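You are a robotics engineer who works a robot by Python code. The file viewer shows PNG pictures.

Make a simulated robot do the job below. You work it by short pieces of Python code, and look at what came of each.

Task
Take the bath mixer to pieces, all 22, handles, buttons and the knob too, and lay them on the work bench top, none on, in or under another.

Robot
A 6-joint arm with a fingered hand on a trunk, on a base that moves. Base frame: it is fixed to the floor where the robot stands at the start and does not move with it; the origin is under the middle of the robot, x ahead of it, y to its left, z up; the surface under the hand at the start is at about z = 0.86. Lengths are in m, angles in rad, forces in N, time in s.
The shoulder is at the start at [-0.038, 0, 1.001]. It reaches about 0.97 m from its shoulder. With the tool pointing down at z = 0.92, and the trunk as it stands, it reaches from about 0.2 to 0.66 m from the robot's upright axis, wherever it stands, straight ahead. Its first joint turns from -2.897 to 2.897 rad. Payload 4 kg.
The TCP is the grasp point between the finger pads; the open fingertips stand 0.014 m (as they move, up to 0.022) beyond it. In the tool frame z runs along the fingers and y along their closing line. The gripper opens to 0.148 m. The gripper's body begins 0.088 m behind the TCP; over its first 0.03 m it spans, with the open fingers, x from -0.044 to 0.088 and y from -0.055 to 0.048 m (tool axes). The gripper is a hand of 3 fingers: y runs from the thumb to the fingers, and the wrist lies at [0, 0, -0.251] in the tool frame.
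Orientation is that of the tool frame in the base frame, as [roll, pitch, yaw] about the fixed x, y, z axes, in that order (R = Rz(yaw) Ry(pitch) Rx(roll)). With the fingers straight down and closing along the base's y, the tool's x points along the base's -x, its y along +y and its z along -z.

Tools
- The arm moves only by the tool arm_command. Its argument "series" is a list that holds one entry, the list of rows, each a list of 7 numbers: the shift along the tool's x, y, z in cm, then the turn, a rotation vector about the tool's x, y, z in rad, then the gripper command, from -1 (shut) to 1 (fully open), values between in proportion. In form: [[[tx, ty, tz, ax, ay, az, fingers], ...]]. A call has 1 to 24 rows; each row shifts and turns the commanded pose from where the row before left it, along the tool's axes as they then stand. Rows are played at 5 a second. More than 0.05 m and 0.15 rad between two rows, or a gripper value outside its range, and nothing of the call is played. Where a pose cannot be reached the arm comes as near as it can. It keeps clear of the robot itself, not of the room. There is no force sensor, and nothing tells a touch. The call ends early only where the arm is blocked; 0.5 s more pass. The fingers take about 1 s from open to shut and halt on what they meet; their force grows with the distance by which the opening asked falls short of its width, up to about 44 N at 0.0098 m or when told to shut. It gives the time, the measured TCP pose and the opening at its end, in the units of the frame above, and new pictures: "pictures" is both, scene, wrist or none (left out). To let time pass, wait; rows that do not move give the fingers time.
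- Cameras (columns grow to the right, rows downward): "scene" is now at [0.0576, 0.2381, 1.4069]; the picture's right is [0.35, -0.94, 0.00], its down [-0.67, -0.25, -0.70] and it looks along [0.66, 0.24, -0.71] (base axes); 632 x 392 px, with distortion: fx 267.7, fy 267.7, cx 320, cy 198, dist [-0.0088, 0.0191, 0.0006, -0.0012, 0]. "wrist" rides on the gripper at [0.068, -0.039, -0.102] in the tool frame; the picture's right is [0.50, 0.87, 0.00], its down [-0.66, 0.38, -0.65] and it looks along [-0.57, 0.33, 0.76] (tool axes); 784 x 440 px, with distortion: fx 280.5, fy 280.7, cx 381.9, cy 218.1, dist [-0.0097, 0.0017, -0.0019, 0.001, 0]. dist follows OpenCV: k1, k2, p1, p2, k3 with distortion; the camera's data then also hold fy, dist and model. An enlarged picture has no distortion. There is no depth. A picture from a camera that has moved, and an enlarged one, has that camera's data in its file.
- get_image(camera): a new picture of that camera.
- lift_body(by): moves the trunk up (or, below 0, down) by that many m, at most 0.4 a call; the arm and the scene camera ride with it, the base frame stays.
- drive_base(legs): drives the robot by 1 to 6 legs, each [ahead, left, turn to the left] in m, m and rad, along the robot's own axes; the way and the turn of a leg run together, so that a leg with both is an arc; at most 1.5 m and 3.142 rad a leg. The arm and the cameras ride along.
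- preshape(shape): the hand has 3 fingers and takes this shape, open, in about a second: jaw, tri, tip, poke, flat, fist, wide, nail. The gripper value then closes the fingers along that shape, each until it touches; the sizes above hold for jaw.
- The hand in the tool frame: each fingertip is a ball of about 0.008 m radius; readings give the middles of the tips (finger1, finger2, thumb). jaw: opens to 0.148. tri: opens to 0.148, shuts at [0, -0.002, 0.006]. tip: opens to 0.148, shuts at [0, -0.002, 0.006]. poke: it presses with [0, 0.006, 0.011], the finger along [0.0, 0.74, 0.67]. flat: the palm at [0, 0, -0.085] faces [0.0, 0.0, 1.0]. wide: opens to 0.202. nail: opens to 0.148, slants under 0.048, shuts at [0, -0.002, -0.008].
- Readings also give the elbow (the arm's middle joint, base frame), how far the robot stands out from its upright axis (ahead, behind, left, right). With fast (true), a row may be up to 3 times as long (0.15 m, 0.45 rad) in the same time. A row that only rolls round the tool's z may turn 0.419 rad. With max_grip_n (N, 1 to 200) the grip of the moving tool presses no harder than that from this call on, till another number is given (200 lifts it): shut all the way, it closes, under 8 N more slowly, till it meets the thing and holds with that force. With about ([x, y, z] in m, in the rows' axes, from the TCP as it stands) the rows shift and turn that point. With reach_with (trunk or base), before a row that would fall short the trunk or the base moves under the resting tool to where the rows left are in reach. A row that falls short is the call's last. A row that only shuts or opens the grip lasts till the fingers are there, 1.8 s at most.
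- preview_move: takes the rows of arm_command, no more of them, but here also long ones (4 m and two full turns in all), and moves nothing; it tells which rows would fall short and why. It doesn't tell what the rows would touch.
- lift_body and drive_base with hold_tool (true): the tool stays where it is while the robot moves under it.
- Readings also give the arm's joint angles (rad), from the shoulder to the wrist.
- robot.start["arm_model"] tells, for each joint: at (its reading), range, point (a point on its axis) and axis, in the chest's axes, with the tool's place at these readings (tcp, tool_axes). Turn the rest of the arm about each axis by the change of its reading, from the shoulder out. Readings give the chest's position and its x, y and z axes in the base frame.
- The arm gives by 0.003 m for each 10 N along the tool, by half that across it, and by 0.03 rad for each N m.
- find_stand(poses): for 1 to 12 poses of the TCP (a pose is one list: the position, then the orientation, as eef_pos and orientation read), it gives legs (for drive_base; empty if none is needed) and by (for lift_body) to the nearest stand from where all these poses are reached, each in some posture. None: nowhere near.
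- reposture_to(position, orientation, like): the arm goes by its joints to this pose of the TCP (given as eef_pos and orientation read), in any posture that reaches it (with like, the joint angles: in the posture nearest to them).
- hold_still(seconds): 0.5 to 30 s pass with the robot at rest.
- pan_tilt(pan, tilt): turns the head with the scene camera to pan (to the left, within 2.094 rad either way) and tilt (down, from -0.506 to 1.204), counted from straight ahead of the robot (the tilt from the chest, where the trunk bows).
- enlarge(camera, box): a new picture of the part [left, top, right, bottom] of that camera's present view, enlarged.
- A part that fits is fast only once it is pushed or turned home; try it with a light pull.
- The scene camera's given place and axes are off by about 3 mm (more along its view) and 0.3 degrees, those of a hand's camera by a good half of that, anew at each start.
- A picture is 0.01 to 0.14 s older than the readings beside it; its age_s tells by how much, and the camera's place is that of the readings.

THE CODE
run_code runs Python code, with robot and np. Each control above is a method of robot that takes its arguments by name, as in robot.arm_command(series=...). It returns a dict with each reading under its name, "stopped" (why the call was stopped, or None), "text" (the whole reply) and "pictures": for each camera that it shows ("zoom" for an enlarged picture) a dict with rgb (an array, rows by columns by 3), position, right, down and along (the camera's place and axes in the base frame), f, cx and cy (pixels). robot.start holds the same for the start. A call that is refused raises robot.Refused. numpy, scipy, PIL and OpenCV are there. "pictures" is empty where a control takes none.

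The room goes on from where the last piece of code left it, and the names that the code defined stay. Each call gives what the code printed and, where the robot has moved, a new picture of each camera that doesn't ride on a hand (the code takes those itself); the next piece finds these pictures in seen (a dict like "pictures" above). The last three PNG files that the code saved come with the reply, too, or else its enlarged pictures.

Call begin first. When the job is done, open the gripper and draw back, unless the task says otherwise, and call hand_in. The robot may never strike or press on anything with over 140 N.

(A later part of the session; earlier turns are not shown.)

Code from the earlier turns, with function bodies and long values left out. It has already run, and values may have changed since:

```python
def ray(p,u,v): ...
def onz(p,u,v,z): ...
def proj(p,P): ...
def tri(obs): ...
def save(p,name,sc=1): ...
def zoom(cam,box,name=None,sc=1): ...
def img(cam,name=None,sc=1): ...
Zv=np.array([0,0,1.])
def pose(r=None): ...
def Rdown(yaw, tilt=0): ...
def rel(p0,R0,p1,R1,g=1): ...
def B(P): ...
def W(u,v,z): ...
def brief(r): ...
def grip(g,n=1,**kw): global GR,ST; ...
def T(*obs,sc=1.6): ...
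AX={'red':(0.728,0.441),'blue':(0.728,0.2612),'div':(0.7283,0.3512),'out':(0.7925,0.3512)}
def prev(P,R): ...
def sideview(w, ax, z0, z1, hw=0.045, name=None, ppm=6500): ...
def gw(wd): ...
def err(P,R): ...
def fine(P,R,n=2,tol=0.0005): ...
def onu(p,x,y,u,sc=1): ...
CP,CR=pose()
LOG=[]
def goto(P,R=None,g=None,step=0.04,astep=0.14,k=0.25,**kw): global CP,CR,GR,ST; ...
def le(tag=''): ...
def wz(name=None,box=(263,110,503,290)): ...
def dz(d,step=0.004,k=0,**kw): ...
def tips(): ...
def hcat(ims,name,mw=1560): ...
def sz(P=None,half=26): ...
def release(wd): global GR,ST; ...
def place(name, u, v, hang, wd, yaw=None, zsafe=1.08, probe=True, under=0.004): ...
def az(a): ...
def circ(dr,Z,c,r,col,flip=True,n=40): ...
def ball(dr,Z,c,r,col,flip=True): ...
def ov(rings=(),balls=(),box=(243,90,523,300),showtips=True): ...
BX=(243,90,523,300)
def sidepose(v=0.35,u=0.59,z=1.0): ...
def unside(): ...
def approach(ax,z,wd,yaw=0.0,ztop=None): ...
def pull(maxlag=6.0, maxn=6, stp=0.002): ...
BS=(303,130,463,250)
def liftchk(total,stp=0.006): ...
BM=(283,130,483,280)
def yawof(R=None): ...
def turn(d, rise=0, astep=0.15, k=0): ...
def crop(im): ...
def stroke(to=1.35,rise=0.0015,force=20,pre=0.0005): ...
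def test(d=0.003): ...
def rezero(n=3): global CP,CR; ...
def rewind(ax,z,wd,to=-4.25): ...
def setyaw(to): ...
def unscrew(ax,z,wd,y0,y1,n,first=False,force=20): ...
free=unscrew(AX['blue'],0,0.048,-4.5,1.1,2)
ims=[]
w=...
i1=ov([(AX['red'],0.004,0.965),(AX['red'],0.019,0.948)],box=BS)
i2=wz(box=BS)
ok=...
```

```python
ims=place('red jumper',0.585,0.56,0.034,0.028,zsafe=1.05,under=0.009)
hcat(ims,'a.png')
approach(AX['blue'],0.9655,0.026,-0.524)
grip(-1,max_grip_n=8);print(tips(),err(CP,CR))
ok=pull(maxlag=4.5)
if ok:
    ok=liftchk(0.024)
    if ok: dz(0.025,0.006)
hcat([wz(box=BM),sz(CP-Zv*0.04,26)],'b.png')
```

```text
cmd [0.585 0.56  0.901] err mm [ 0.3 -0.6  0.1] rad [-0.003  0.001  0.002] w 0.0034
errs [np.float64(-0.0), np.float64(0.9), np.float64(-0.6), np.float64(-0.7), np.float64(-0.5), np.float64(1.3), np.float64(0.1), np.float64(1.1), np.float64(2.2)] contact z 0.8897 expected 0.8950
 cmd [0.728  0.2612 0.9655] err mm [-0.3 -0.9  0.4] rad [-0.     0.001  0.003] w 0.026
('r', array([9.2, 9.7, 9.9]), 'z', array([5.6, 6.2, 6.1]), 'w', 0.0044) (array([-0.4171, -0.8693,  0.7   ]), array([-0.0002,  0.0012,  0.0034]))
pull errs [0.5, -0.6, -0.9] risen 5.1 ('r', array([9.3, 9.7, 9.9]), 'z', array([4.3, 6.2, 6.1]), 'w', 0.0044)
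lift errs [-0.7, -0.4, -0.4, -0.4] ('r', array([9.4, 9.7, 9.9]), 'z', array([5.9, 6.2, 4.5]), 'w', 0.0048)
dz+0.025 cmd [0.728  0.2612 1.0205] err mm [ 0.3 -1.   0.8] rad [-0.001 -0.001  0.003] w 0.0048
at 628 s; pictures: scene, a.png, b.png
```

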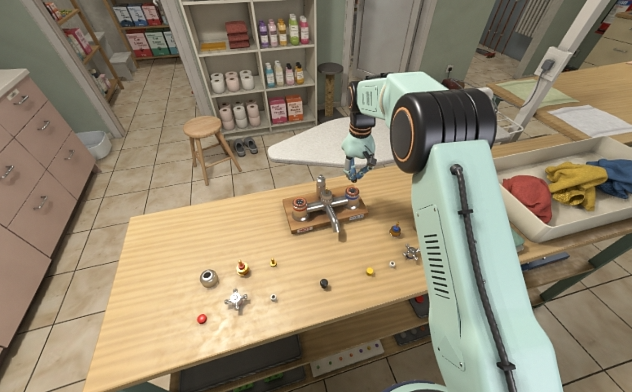

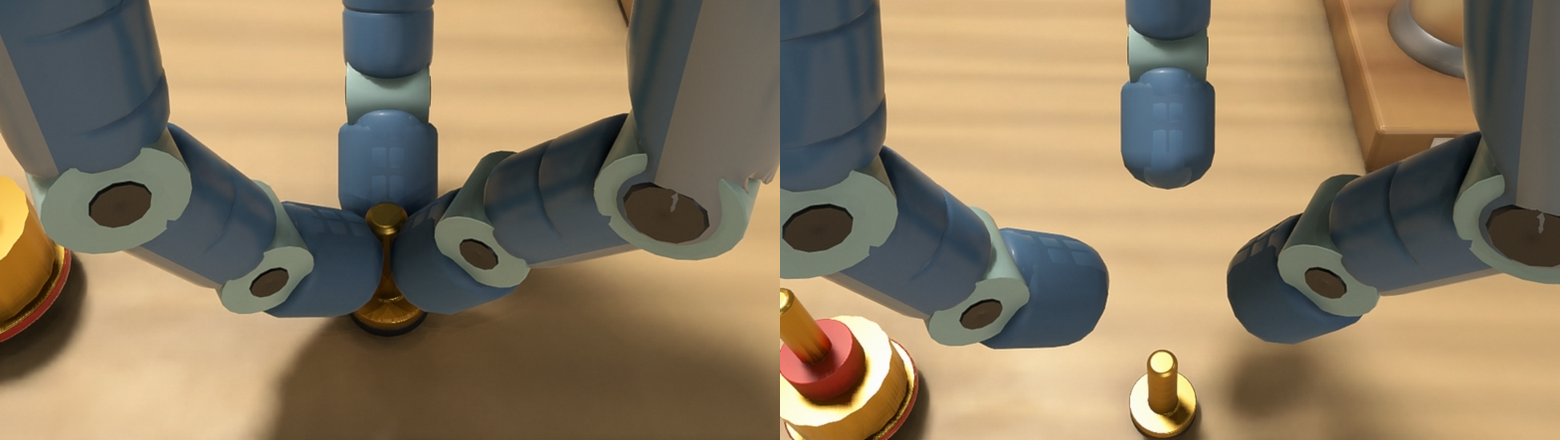

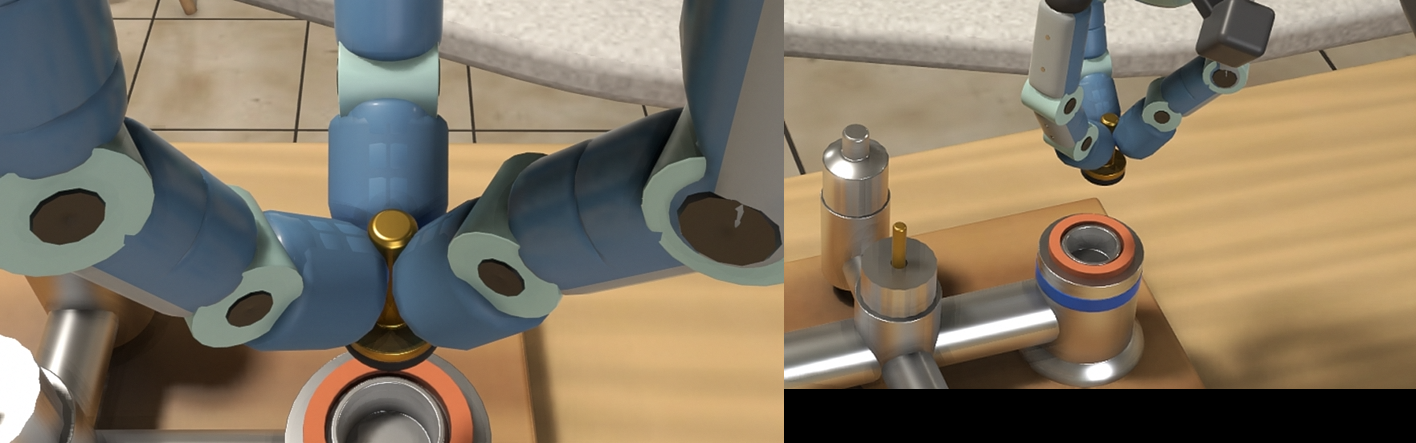

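```python
ims=place('blue jumper',0.575,0.255,0.030,0.028,zsafe=1.05,under=0.006)
hcat(ims,'a.png')
goto(W(*AX['red'],1.03),Rdown(-0.524))
ST=robot.preshape(shape='nail');GR=1
grip(gw(0.044),3);print(ST['fingertips'],tips()); rezero()
hcat([ov(box=BX),sz(None,22)],'b.png')
```

```text
cmd [0.575 0.255 0.897] err mm [ 2.2 -0.2 -0.7] rad [-0.001  0.    -0.005] w 0.0048
errs [np.float64(0.5), np.float64(0.5), np.float64(0.2), np.float64(-0.1), np.float64(1.4), np.float64(1.9)] contact z 0.8898 expected 0.8910
[[0.026, 0.0148, -0.0075], [-0.0261, 0.015, -0.0081], [0.0003, -0.0308, -0.0079]] ('r', array([29.9, 30.1, 30.8]), 'z', array([-7.5, -8.1, -7.9]), 'w', 0.0429)
rezero [-0.3 -0.6  0.3]
at 649 s; pictures: scene, a.png, b.png
```

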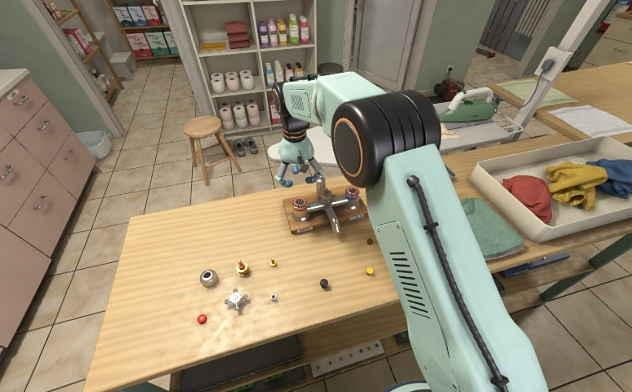

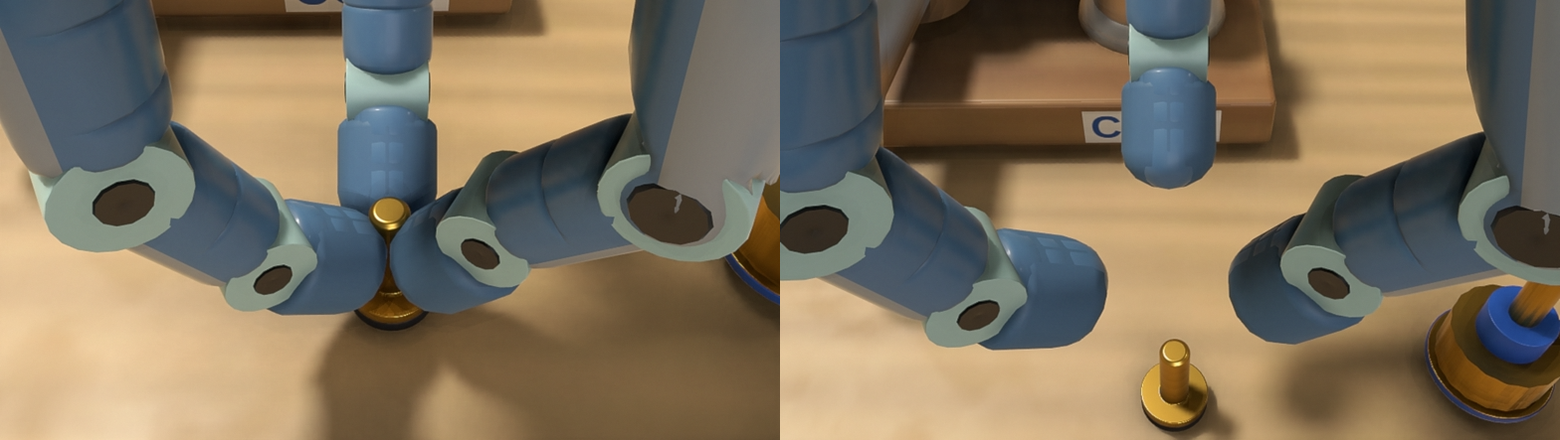

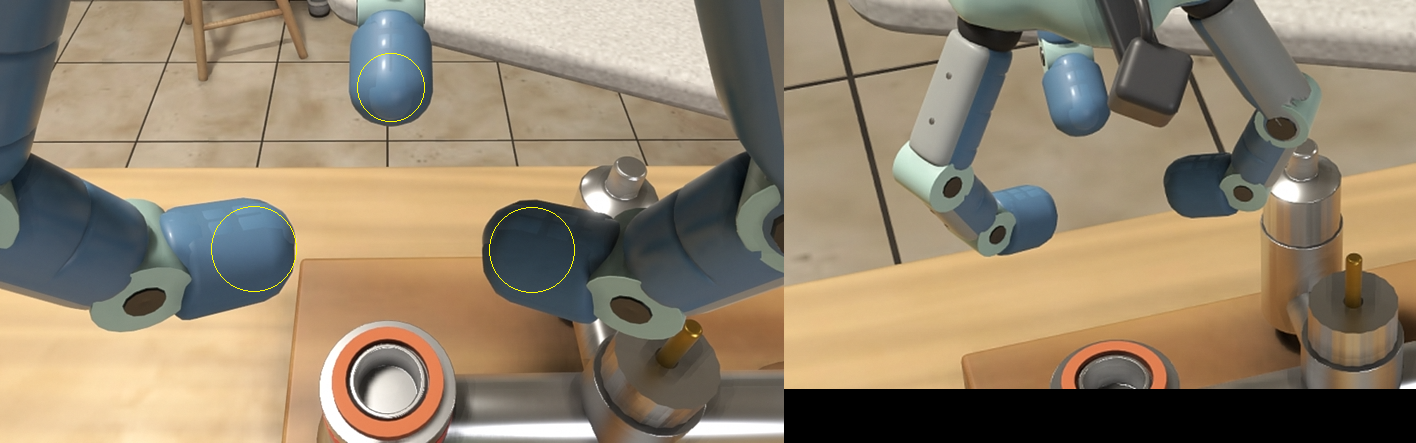

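```python
R=Rdown(-0.524)
goto(W(*AX['red'],0.975),R,step=0.02,k=0.3);goto(W(*AX['red'],0.956),R,step=0.01,k=0.3);le()
es=[]
for z in [0.951,0.949,0.947,0.9455,0.944,0.9425]:
    goto(W(*AX['red'],z),R,step=0.003,k=0); es.append((z,float(LOG[-1][1][2].round(1))))
    if es[-1][1]>1.8: break
print(es,tips())
hcat([ov([(AX['red'],0.019,0.948)],box=BM),sz(None,20)],'a.png')
```

```text
cmd [0.728 0.441 0.956] err mm [-1.   1.9  1. ] rad [ 0.003 -0.     0.004] w 0.0434
[(0.951, -0.2), (0.949, -0.4), (0.947, 0.4), (0.9455, 0.7), (0.944, 0.7), (0.9425, 1.0)] ('r', array([29.9, 30.1, 30.8]), 'z', array([-7.5, -8.1, -7.9]), 'w', 0.0434)
at 655 s; pictures: scene, a.png
```

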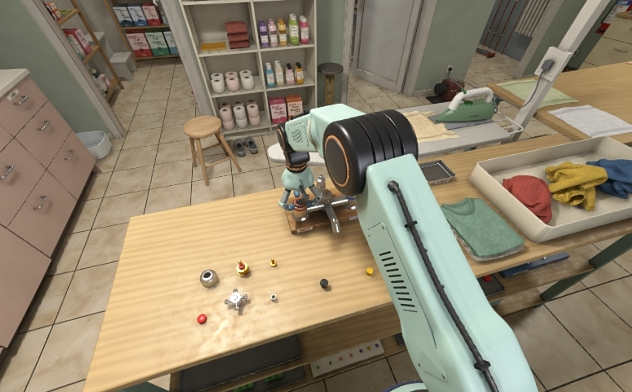

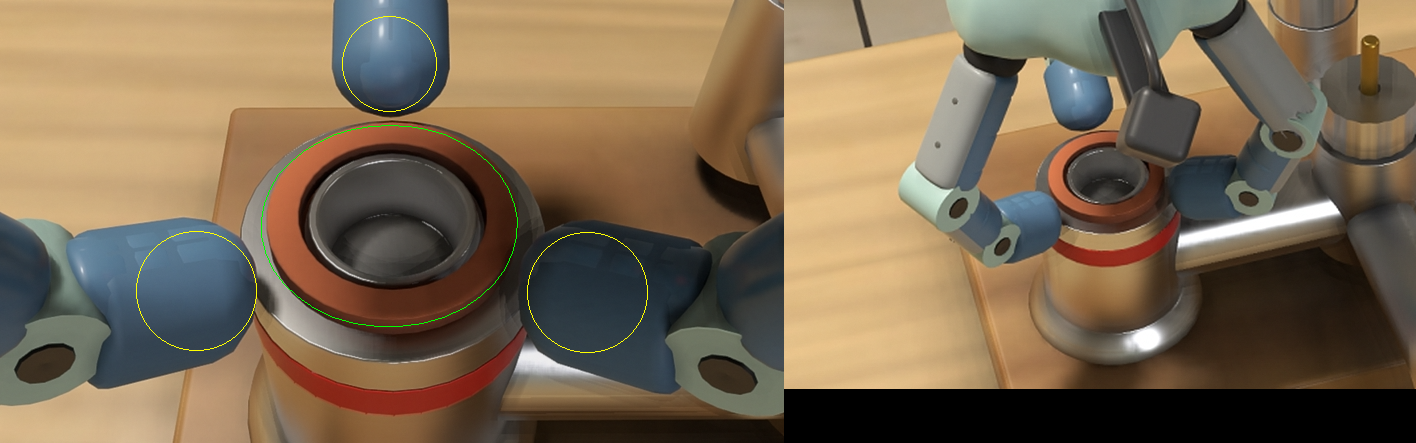

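```python
grip(-1,max_grip_n=5);print(tips(),err(CP,CR))
i1=wz(box=BM)
dz(0.008,0.008);print(tips())
i2=wz(box=BM)
hcat([i1,i2],'a.png')
```

```text
('r', array([26.8, 26.6, 29.1]), 'z', array([-8.5, -8.2, -8. ]), 'w', 0.0395) (array([-0.2444, -0.2608,  1.3   ]), array([ 0.0028, -0.0001,  0.0044]))
dz+0.008 cmd [0.728  0.441  0.9505] err mm [ 1.1 -0.1 -0.6] rad [ 0.003 -0.     0.004] w 0.0344
('r', array([22.6, 21.8, 24. ]), 'z', array([-10. , -10.1,  -8.9]), 'w', 0.0344)
at 657 s; pictures: scene, a.png
```

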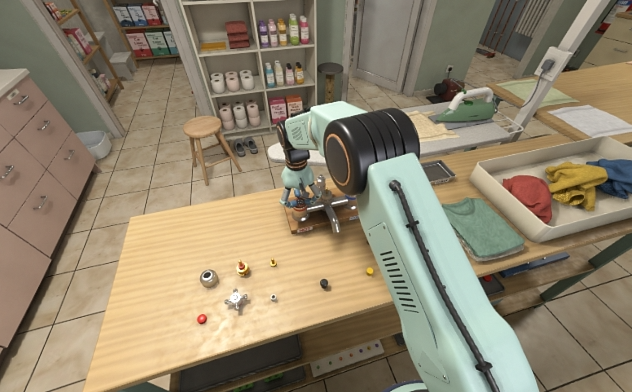

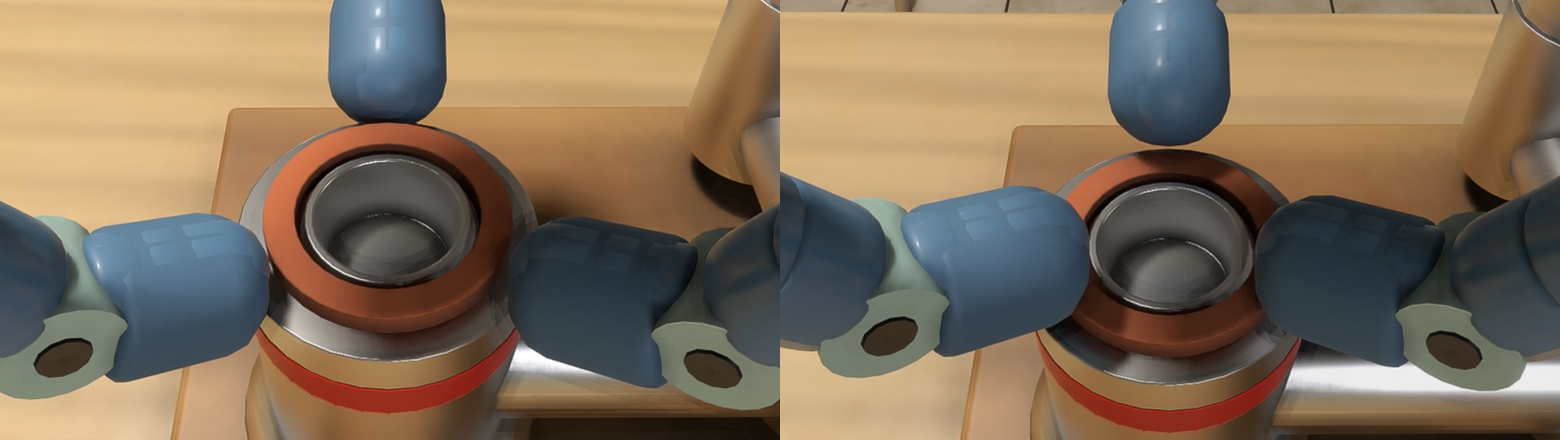

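```python
grip(gw(0.046),2); goto(W(*AX['red'],0.958),R,step=0.004,k=0.3); grip(gw(0.0405),3); print(tips())
es=[]
for z in [0.952,0.950,0.9485,0.947,0.9455,0.944,0.9425,0.941]:
    goto(W(*AX['red'],z),R,step=0.003,k=0); es.append((z,float(LOG[-1][1][2].round(1)),float(LOG[-1][2][0].round(3)),float(LOG[-1][2][1].round(3))))
    if es[-1][1]>2.0: break
print(es,tips())
hcat([ov([(AX['red'],0.019,0.948)],box=BM),sz(None,16)],'a.png')
```

```text
('r', array([27.9, 28.8, 28.1]), 'z', array([-8. , -8.2, -8.4]), 'w', 0.0402)
[(0.952, 1.8, 0.003, -0.0), (0.95, 0.6, 0.003, -0.0), (0.9485, 0.3, 0.003, -0.0), (0.947, 1.1, 0.003, -0.0), (0.9455, 2.0, 0.003, -0.0), (0.944, 0.4, 0.003, -0.0), (0.9425, 1.7, 0.003, -0.0), (0.941, 3.0, 0.003, -0.0)] ('r', array([28.8, 28.8, 29.3]), 'z', array([-7.4, -8.2, -8.2]), 'w', 0.0405)
at 665 s; pictures: scene, a.png
```

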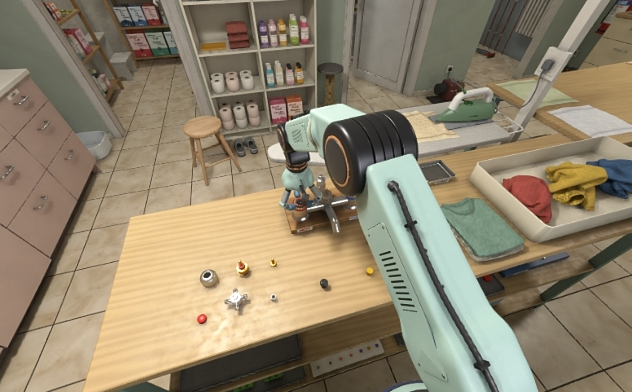

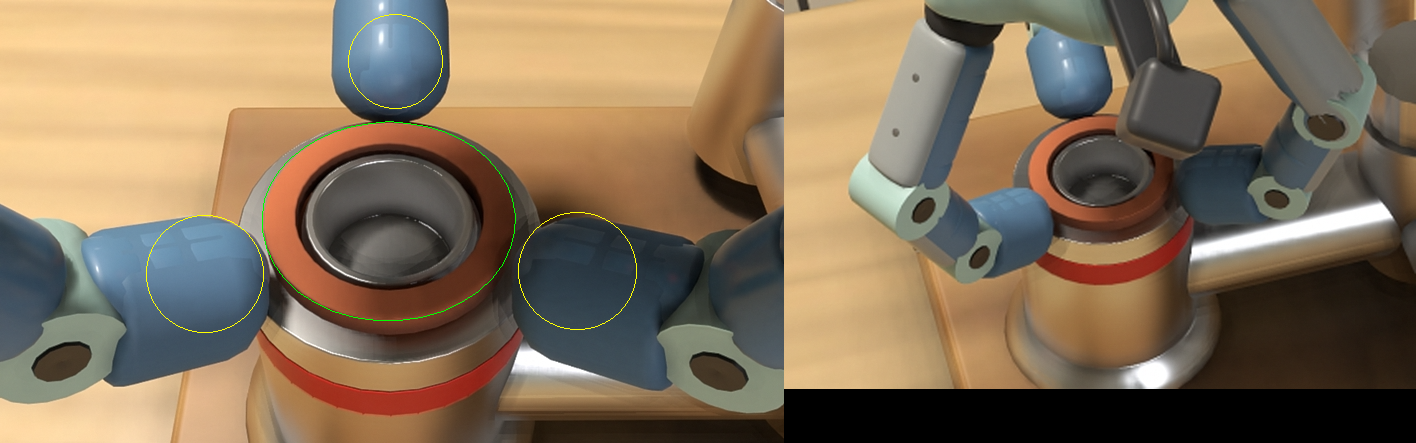

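```python
grip(-1,max_grip_n=10);print(tips(),err(CP,CR))
ims=[wz(box=BS)]
for d in(0.002,0.0015,0.002):
    dz(d,0.001);print(tips()); ims.append(wz(box=BS))
hcat(ims[:2],'a.png');hcat(ims[2:],'b.png')
```

```text
('r', array([28.8, 26.7, 29.3]), 'z', array([-7.4, -8. , -8.2]), 'w', 0.0395) (array([ 2.3476, -0.4883,  0.7   ]), array([ 0.0029, -0.0023,  0.0044]))
dz+0.002 cmd [0.728 0.441 0.943] err mm [ 2.2 -0.6 -1.2] rad [ 0.003 -0.     0.004] w 0.0394
('r', array([28.8, 26.7, 27. ]), 'z', array([-7.4, -8. , -7.7]), 'w', 0.0394)
dz+0.002 cmd [0.728  0.441  0.9445] err mm [ 2.2 -0.6 -2.5] rad [0.003 0.001 0.004] w 0.0391
('r', array([28.8, 26.7, 27. ]), 'z', array([-7.4, -8. , -7.7]), 'w', 0.0391)
dz+0.002 cmd [0.728  0.441  0.9465] err mm [ 1.1  0.1 -2.1] rad [0.003 0.001 0.002] w 0.0388
('r', array([28.8, 26.7, 27. ]), 'z', array([-7.4, -8. , -7.7]), 'w', 0.0388)
at 667 s; pictures: scene, a.png, b.png
```

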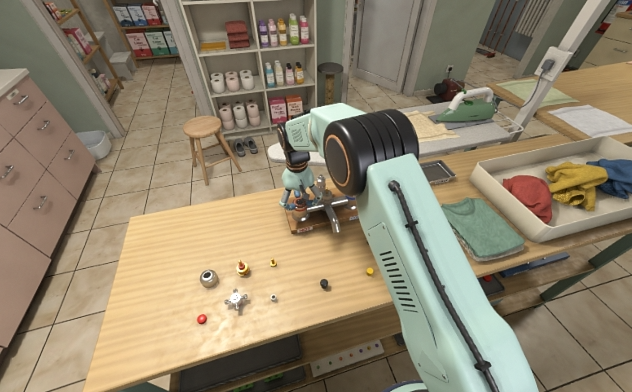

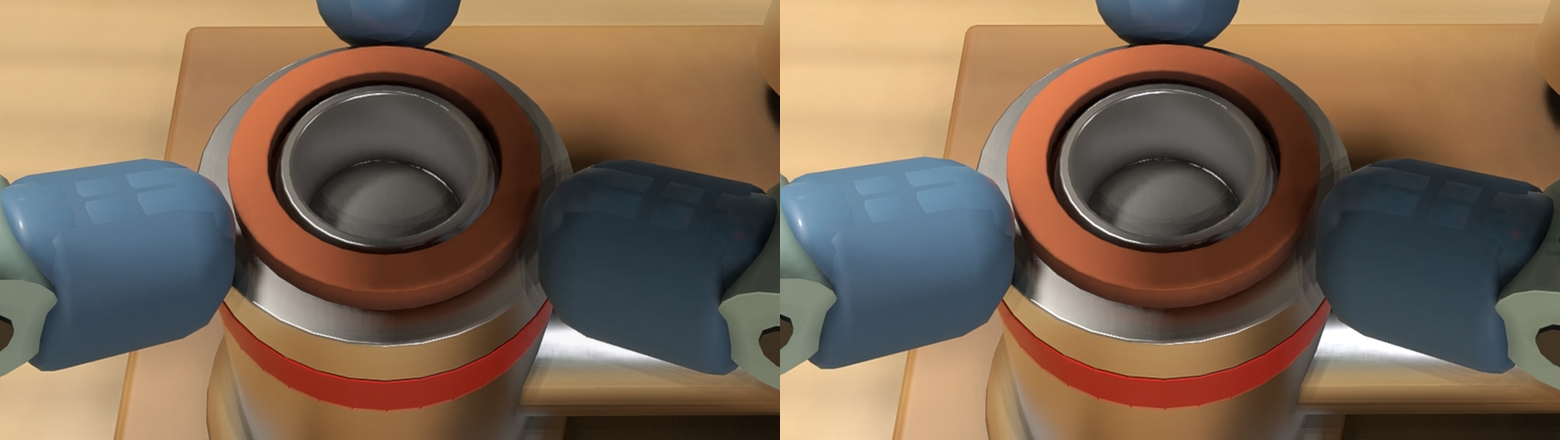

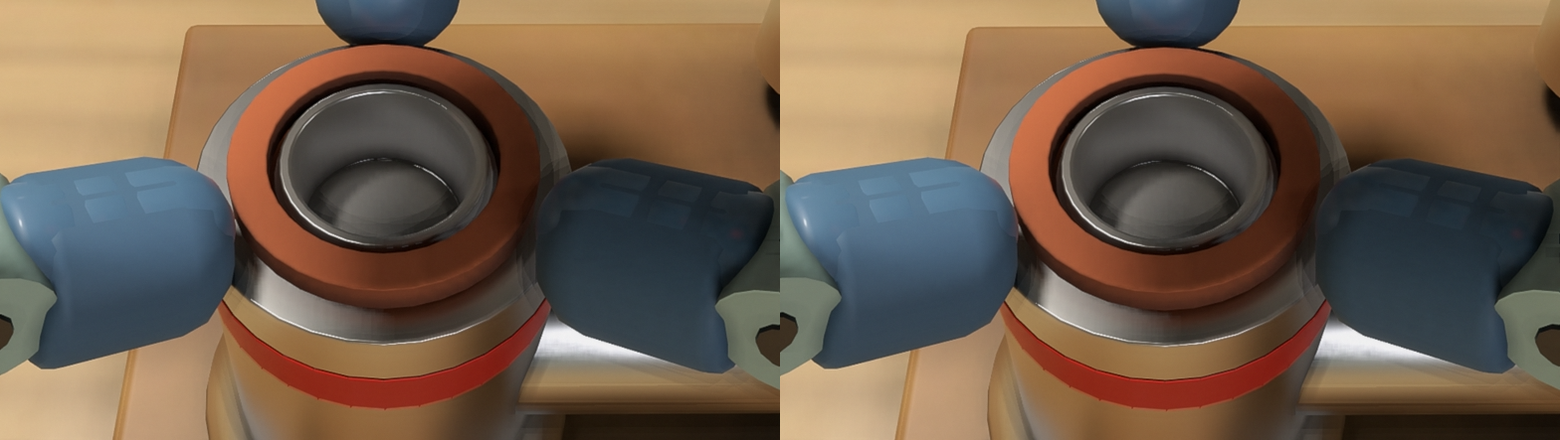

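```python
dz(-0.003,0.002); grip(gw(0.045),3)
goto(W(*AX['red'],0.952),R,step=0.004,k=0.3);le(); rezero()
goto(W(*AX['red'],0.950),R,step=0.005,k=0);goto(W(*AX['red'],0.9448),R,step=0.003,k=0);le()
grip(-1,max_grip_n=8);print(tips(),err(CP,CR))
ims=[wz(box=BS)]
for d in(0.0015,0.002,0.003):
    dz(d,0.001);print(tips()); ims.append(wz(box=BS))
hcat(ims[:2],'a.png');hcat(ims[2:],'b.png')
```

```text
dz-0.003 cmd [0.728  0.441  0.9435] err mm [1.2 0.3 0.8] rad [ 0.003 -0.     0.002] w 0.0388
 cmd [0.728 0.441 0.952] err mm [ 0.8 -0.5  0.5] rad [ 0.003 -0.     0.004] w 0.0466
rezero [ 0.1 -0.   0.8]
 cmd [0.728  0.441  0.9448] err mm [ 0.3 -0.2 -0.6] rad [-0.001  0.    -0.004] w 0.0466
('r', array([28. , 27.9, 28.7]), 'z', array([-8. , -7.4, -8. ]), 'w', 0.0388) (array([ 0.1524, -0.3111, -0.7   ]), array([-0.0024,  0.001 , -0.0036]))
dz+0.002 cmd [0.728  0.441  0.9463] err mm [ 0.2 -0.3 -2.2] rad [-0.002  0.003 -0.004] w 0.0388
('r', array([28. , 27.9, 28.7]), 'z', array([-8. , -7.4, -8. ]), 'w', 0.0388)
dz+0.002 cmd [0.728  0.441  0.9483] err mm [ 1.2  0.4 -1.3] rad [-0.001  0.    -0.004] w 0.0344
('r', array([24.4, 22.6, 24. ]), 'z', array([-9.3, -9.9, -8.8]), 'w', 0.0344)
dz+0.003 cmd [0.728  0.441  0.9513] err mm [-0.3 -0.8 -0.6] rad [-0.001  0.    -0.004] w 0.0343
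('r', array([24.4, 22.6, 24. ]), 'z', array([-9.3, -9.9, -8.8]), 'w', 0.0343)
at 677 s; pictures: scene, a.png, b.png
```

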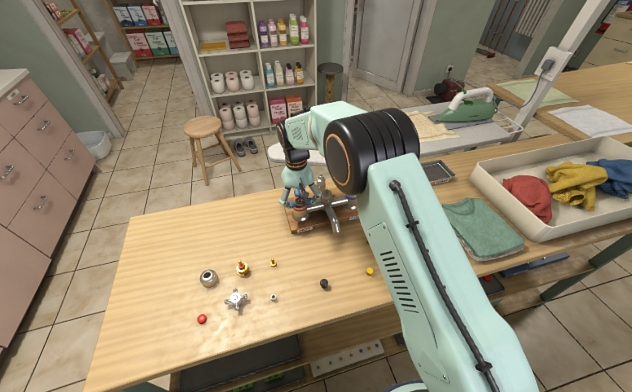

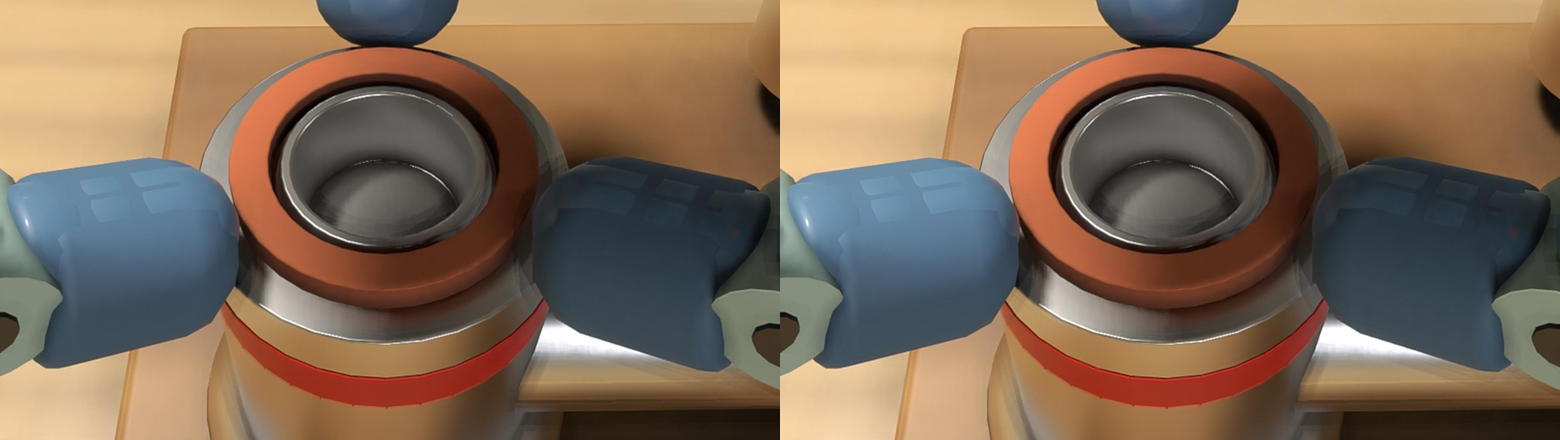

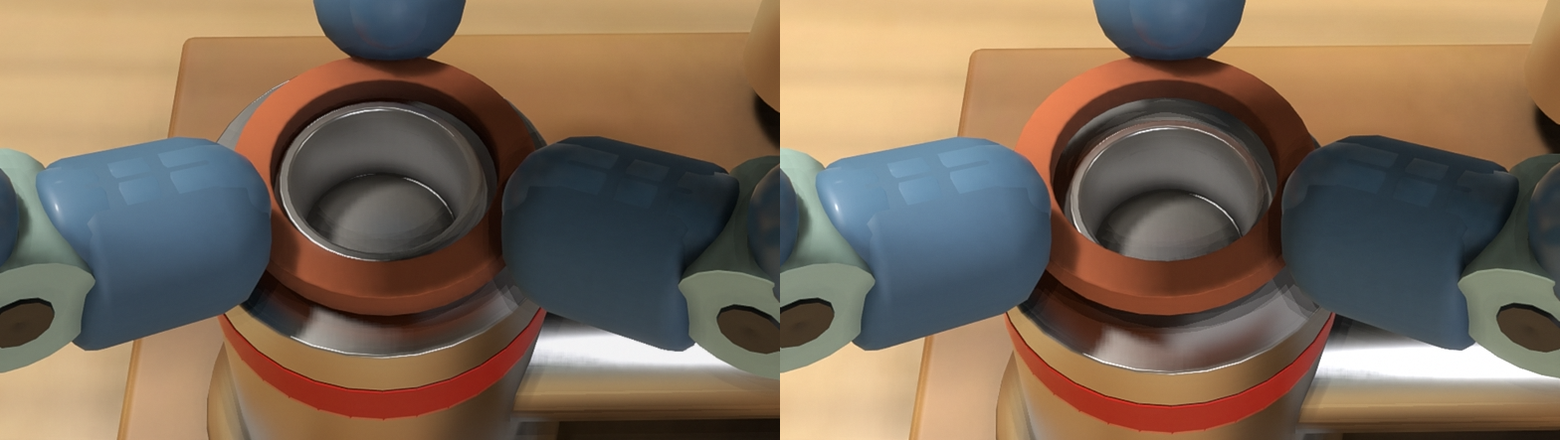

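```python
dz(0.01,0.003);dz(0.03,0.006);print(tips())
hcat([wz(box=BM),sz(CP-Zv*0.02,22)],'a.png')
```

```text
dz+0.010 cmd [0.728  0.441  0.9613] err mm [ 1.  -0.4 -1.2] rad [-0.001  0.    -0.004] w 0.0343
dz+0.030 cmd [0.728  0.441  0.9913] err mm [ 0.7 -1.3 -0.3] rad [-0.001  0.    -0.004] w 0.0343
('r', array([24.4, 22.6, 24. ]), 'z', array([-9.3, -9.9, -8.8]), 'w', 0.0343)
at 679 s; pictures: scene, a.png
```

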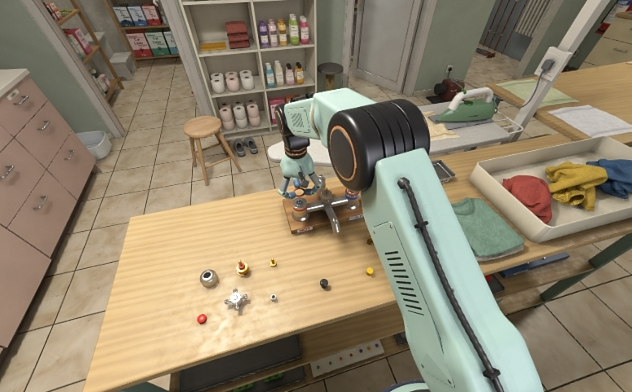

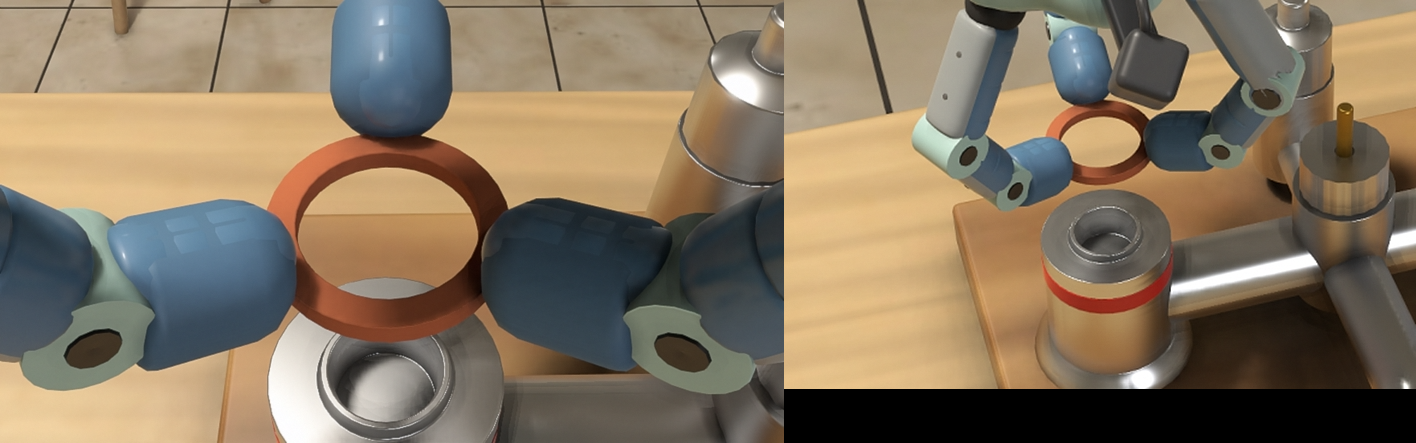

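```python
ims=place('red washer',0.69,0.61,0.003,0.046,zsafe=1.03,under=0.005)
hcat(ims,'a.png')
R=Rdown(-0.524)
approach(AX['blue'],0.9458,0.045,-0.524)
grip(-1,max_grip_n=8);print(tips(),err(CP,CR))
ims=[wz(box=BS)]
for d in(0.0015,0.002,0.003,0.006):
    dz(d,0.001);print(tips())
ims.append(wz(box=BS))
hcat(ims,'b.png')
```

```text
cmd [0.69 0.61 0.87] err mm [ 1.5 -0.1  0.7] rad [ 0.     0.002 -0.004] w 0.0328
errs [np.float64(-0.0), np.float64(-0.1), np.float64(-0.4), np.float64(-0.7), np.float64(-0.8), np.float64(0.3), np.float64(1.1), np.float64(2.5)] contact z 0.8606 expected 0.8640
 cmd [0.728  0.2612 0.9458] err mm [ 0.5  0.  -1.5] rad [-0.001  0.     0.003] w 0.0468
('r', array([23. , 22.5, 25.6]), 'z', array([-7.5, -8.1, -7.7]), 'w', 0.0312) (array([1.1728, 0.5421, 2.    ]), array([ 0.0015, -0.0006,  0.0034]))
dz+0.002 cmd [0.728  0.2612 0.9473] err mm [1.2 0.5 0.5] rad [-0.001  0.     0.003] w 0.0314
('r', array([23. , 22.5, 25.6]), 'z', array([-7.5, -8.1, -7.7]), 'w', 0.0314)
dz+0.002 cmd [0.728  0.2612 0.9493] err mm [0.7 1.6 0. ] rad [-0.001  0.     0.003] w 0.0312
('r', array([23. , 22.5, 25.6]), 'z', array([-7.5, -8.1, -7.7]), 'w', 0.0312)
dz+0.003 cmd [0.728  0.2612 0.9523] err mm [ 0.2 -0.6  0.3] rad [-0.001  0.     0.003] w 0.0312
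('r', array([23. , 22.5, 25.6]), 'z', array([-7.5, -8.1, -7.7]), 'w', 0.0312)
dz+0.006 cmd [0.728  0.2612 0.9583] err mm [0.7 0.7 0.7] rad [-0.001  0.     0.003] w 0.0312
('r', array([23. , 22.5, 25.6]), 'z', array([-7.5, -8.1, -7.7]), 'w', 0.0312)
at 704 s; pictures: scene, a.png, b.png
```

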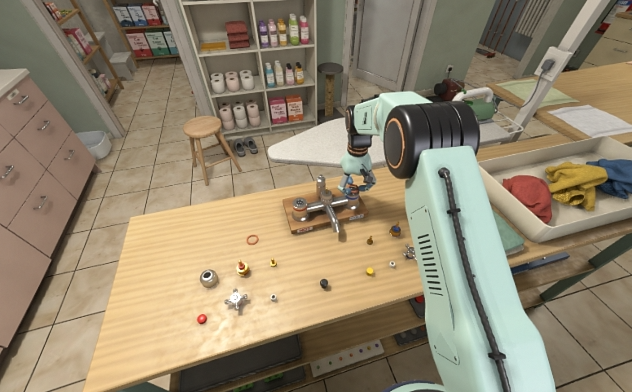

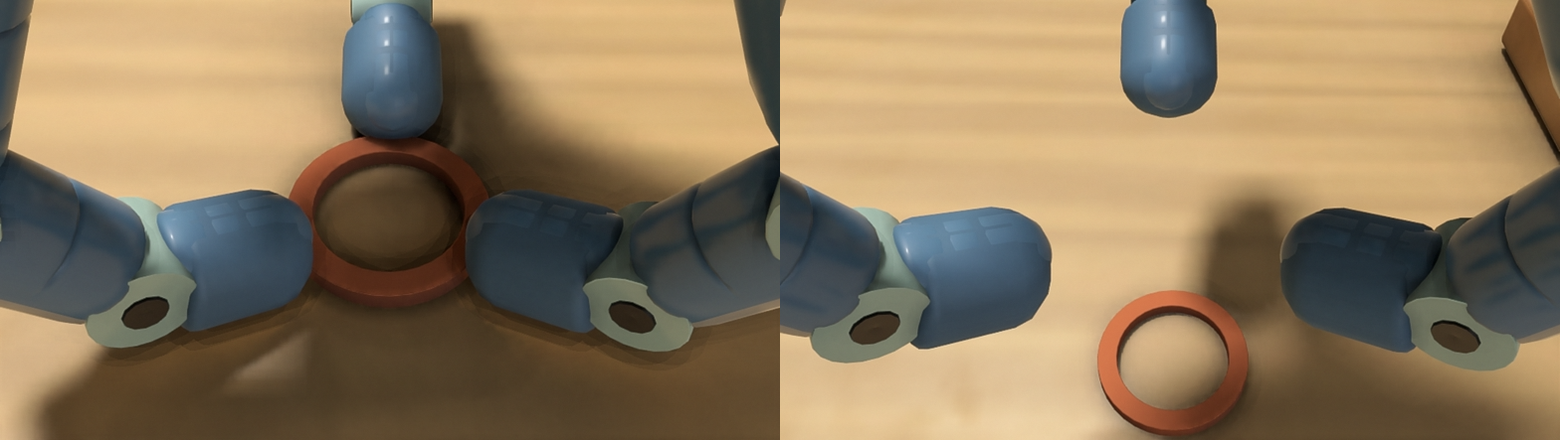

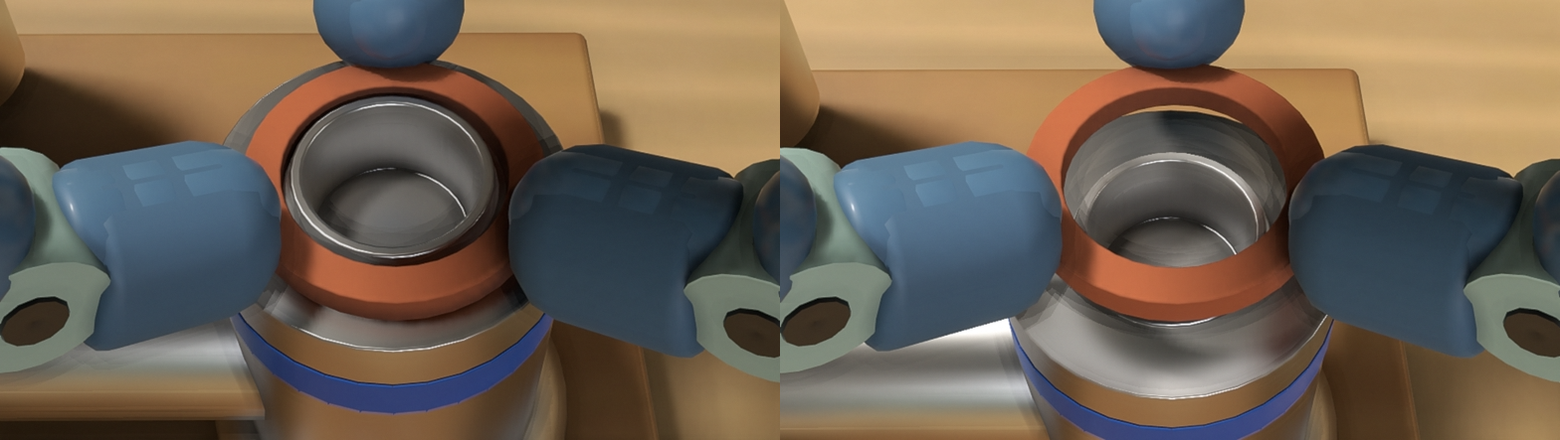

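```python
dz(0.03,0.006)
ims=place('blue washer',0.70,0.11,0.002,0.046,zsafe=1.03,under=0.004)
hcat(ims,'a.png')
ST=robot.preshape(shape='tri');GR=1
goto(W(*AX['out'],1.05),Rdown(-0.524),g=gw(0.044)); rezero()
# finger 2 outward at yaw -0.524 and again 2 x 120 degrees further round
Y0=-0.524-2*2.094+0.35
setyaw(Y0); print(ST['joint angles'])
approach(AX['out'],0.967,0.044,yaw=Y0); print(ST['joint angles'])
hcat([ov([(AX['out'],0.0145,0.967),(AX['out'],0.006,0.983)],box=BX),sz(None,22)],'b.png')
```

```text
dz+0.030 cmd [0.728  0.2612 0.9883] err mm [ 1.7 -0.4  1.5] rad [-0.001  0.     0.003] w 0.0312
 cmd [0.7   0.11  0.869] err mm [ 1.  -0.7 -0.5] rad [-0.005  0.003  0.003] w 0.0311
errs [np.float64(1.2), np.float64(1.3)] contact z 0.8672 expected 0.8630
rezero [-1.3  1.   0.2]
[-0.002, 0.99, 0.0, 0.592, 0.0, 1.475, 2.793]
 cmd [0.7925 0.3512 0.967 ] err mm [ 0.7 -0.8 -0.3] rad [0.001 0.005 0.   ] w 0.0435
[-0.002, 1.065, 0.0, 0.719, 0.002, 1.281, 2.784]
at 728 s; pictures: scene, a.png, b.png
```

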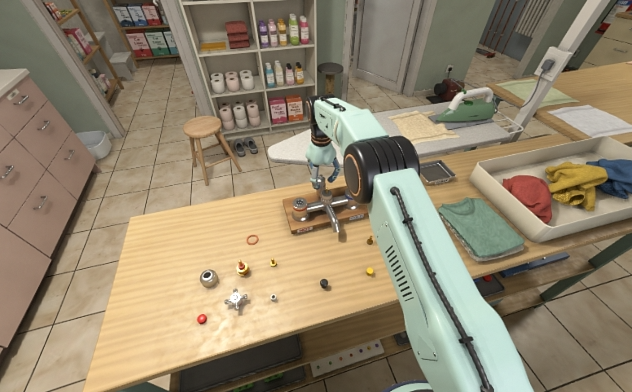

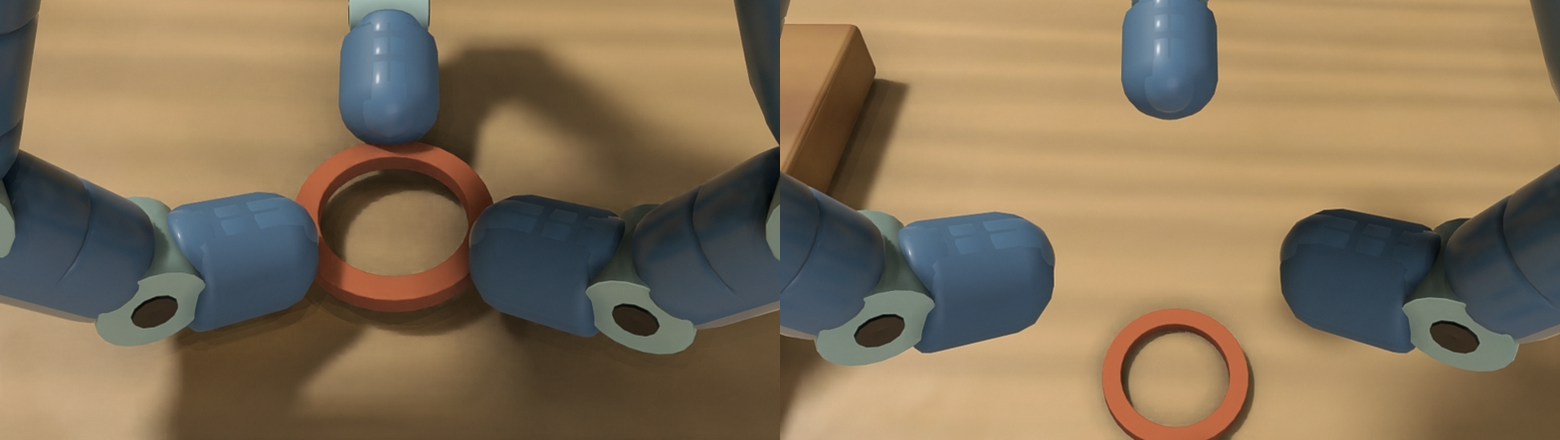

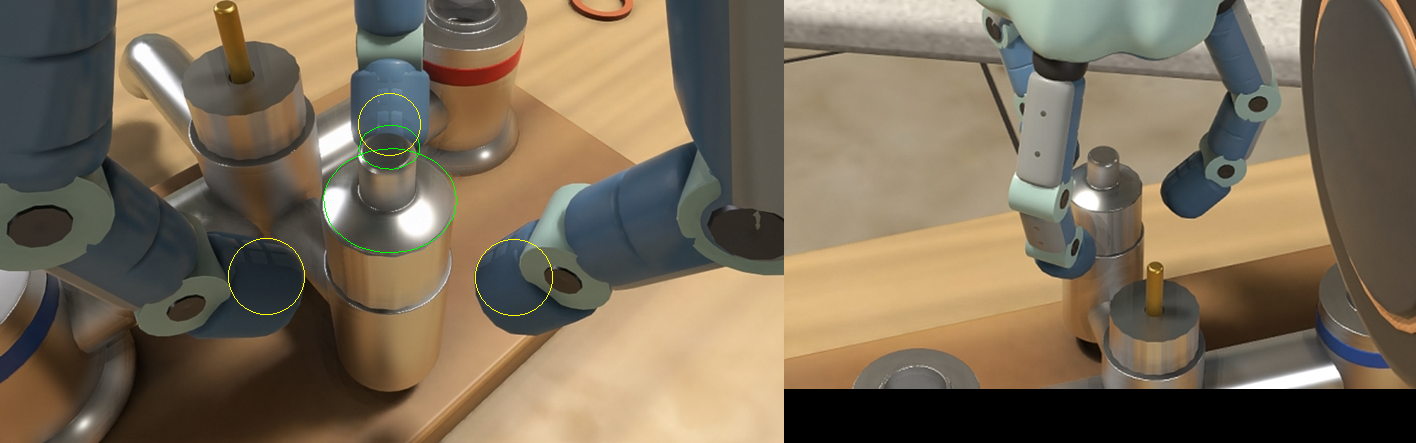

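```python
grip(-1,max_grip_n=18);print(tips(),err(CP,CR))
free=test();print(free)
if not free:
    turn(0.3,astep=0.1);le();i1=wz(box=BX); s1=sz(None,20)
    turn(0.15,astep=0.075);le();i2=wz(box=BX); s2=sz(None,20)
    hcat([i1,i2],'a.png');hcat([s1,s2],'b.png')
else: wz('a.png',box=BX)
```

```text
('r', array([19.5, 21.6, 19. ]), 'z', array([6.3, 6.1, 5.4]), 'w', 0.0254) (array([ 0.4979, -0.9772, -0.7   ]), array([0.0023, 0.0064, 0.0004]))
test -3.0 z 0.9700
False
 cmd [0.7925 0.3512 0.967 ] err mm [ 0.9 -0.7  0.3] rad [0.003 0.007 0.003] w 0.0256
 cmd [0.7925 0.3512 0.967 ] err mm [ 1.3 -0.3  0.4] rad [ 0.001  0.004 -0.002] w 0.0256
at 733 s; pictures: scene, a.png, b.png
```

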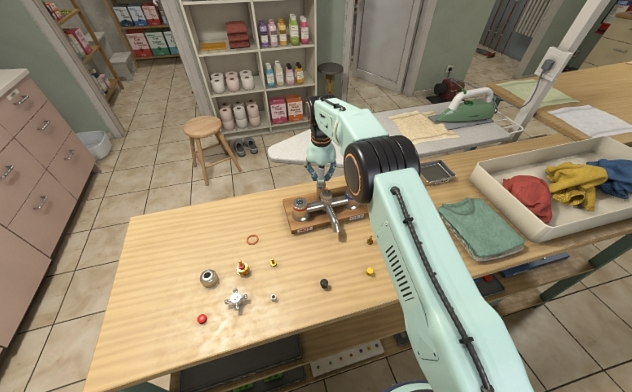

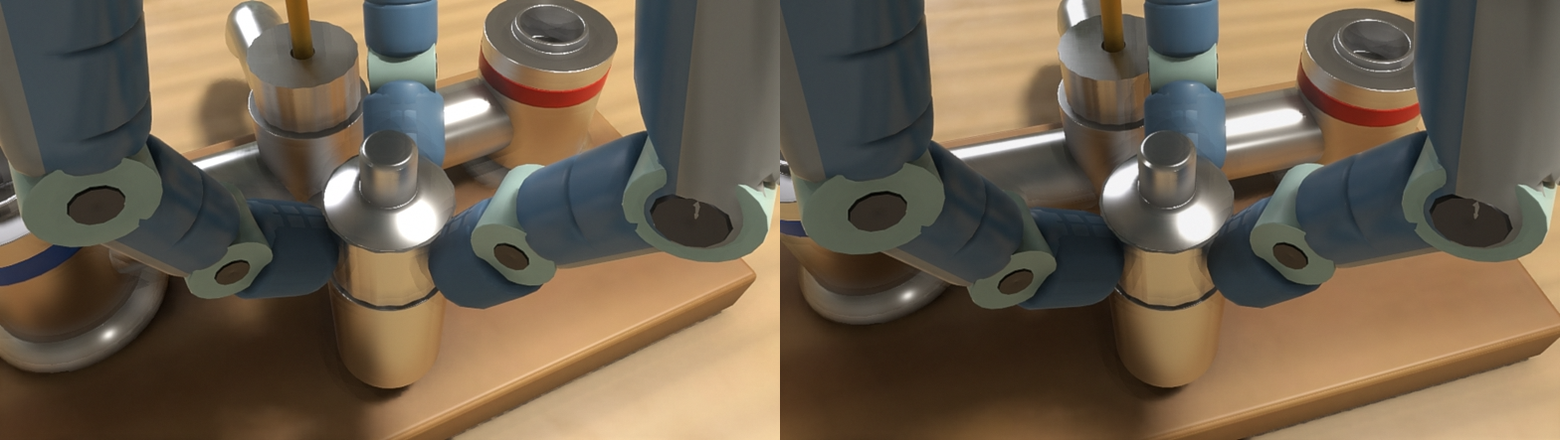

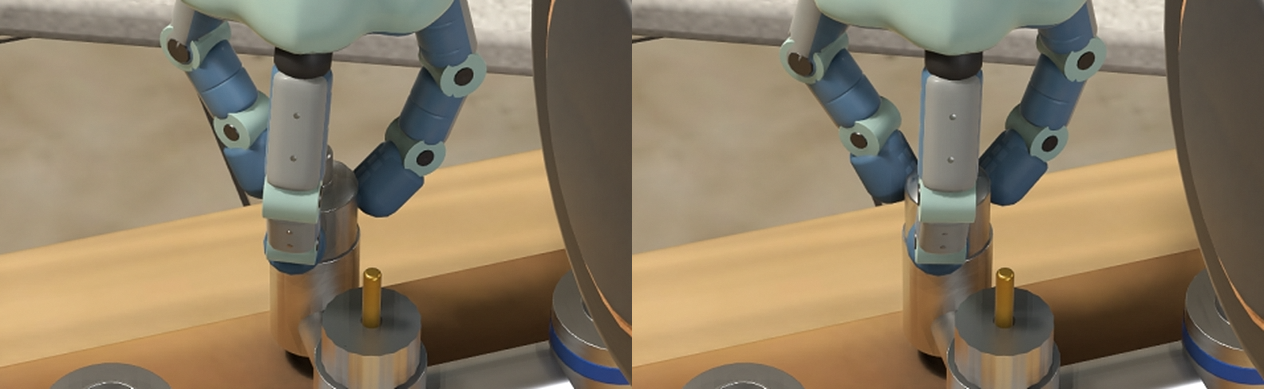

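```python
turn(0.15,astep=0.05);le();s1=sz(None,20)
turn(0.15,astep=0.05);le();s2=sz(None,20)
if abs(LOG[-1][2][2])<0.015:
    stroke(to=1.25,force=18,rise=0.001); free=test();print(free)
hcat([s1,s2],'a.png');wz('b.png',box=BM)
```

```text
cmd [0.7925 0.3512 0.967 ] err mm [ 4.9 -3.7  0.5] rad [-0.001  0.001  0.001] w 0.0226
 cmd [0.7925 0.3512 0.967 ] err mm [ 3.9 -2.6  5.8] rad [ 0.005 -0.009  0.001] w 0.0185
stroke z 0.9685 [(1.9, 0.002), (-0.7, 0.005), (2.0, -0.0)] ('r', array([ 3. ,  8.6, 11.3]), 'z', array([-2.2,  1. ,  2.5]), 'w', 0.0183) ('r', array([16.8,  9.6,  3.9]), 'z', array([1.5, 6.7, 5.3]), 'w', 0.0)
test 0.5 0.4 z 0.9735 ('r', array([16.9,  9.1,  5. ]), 'z', array([1. , 6.9, 5.1]), 'w', 0.0)
True
at 744 s; pictures: scene, a.png, b.png
```

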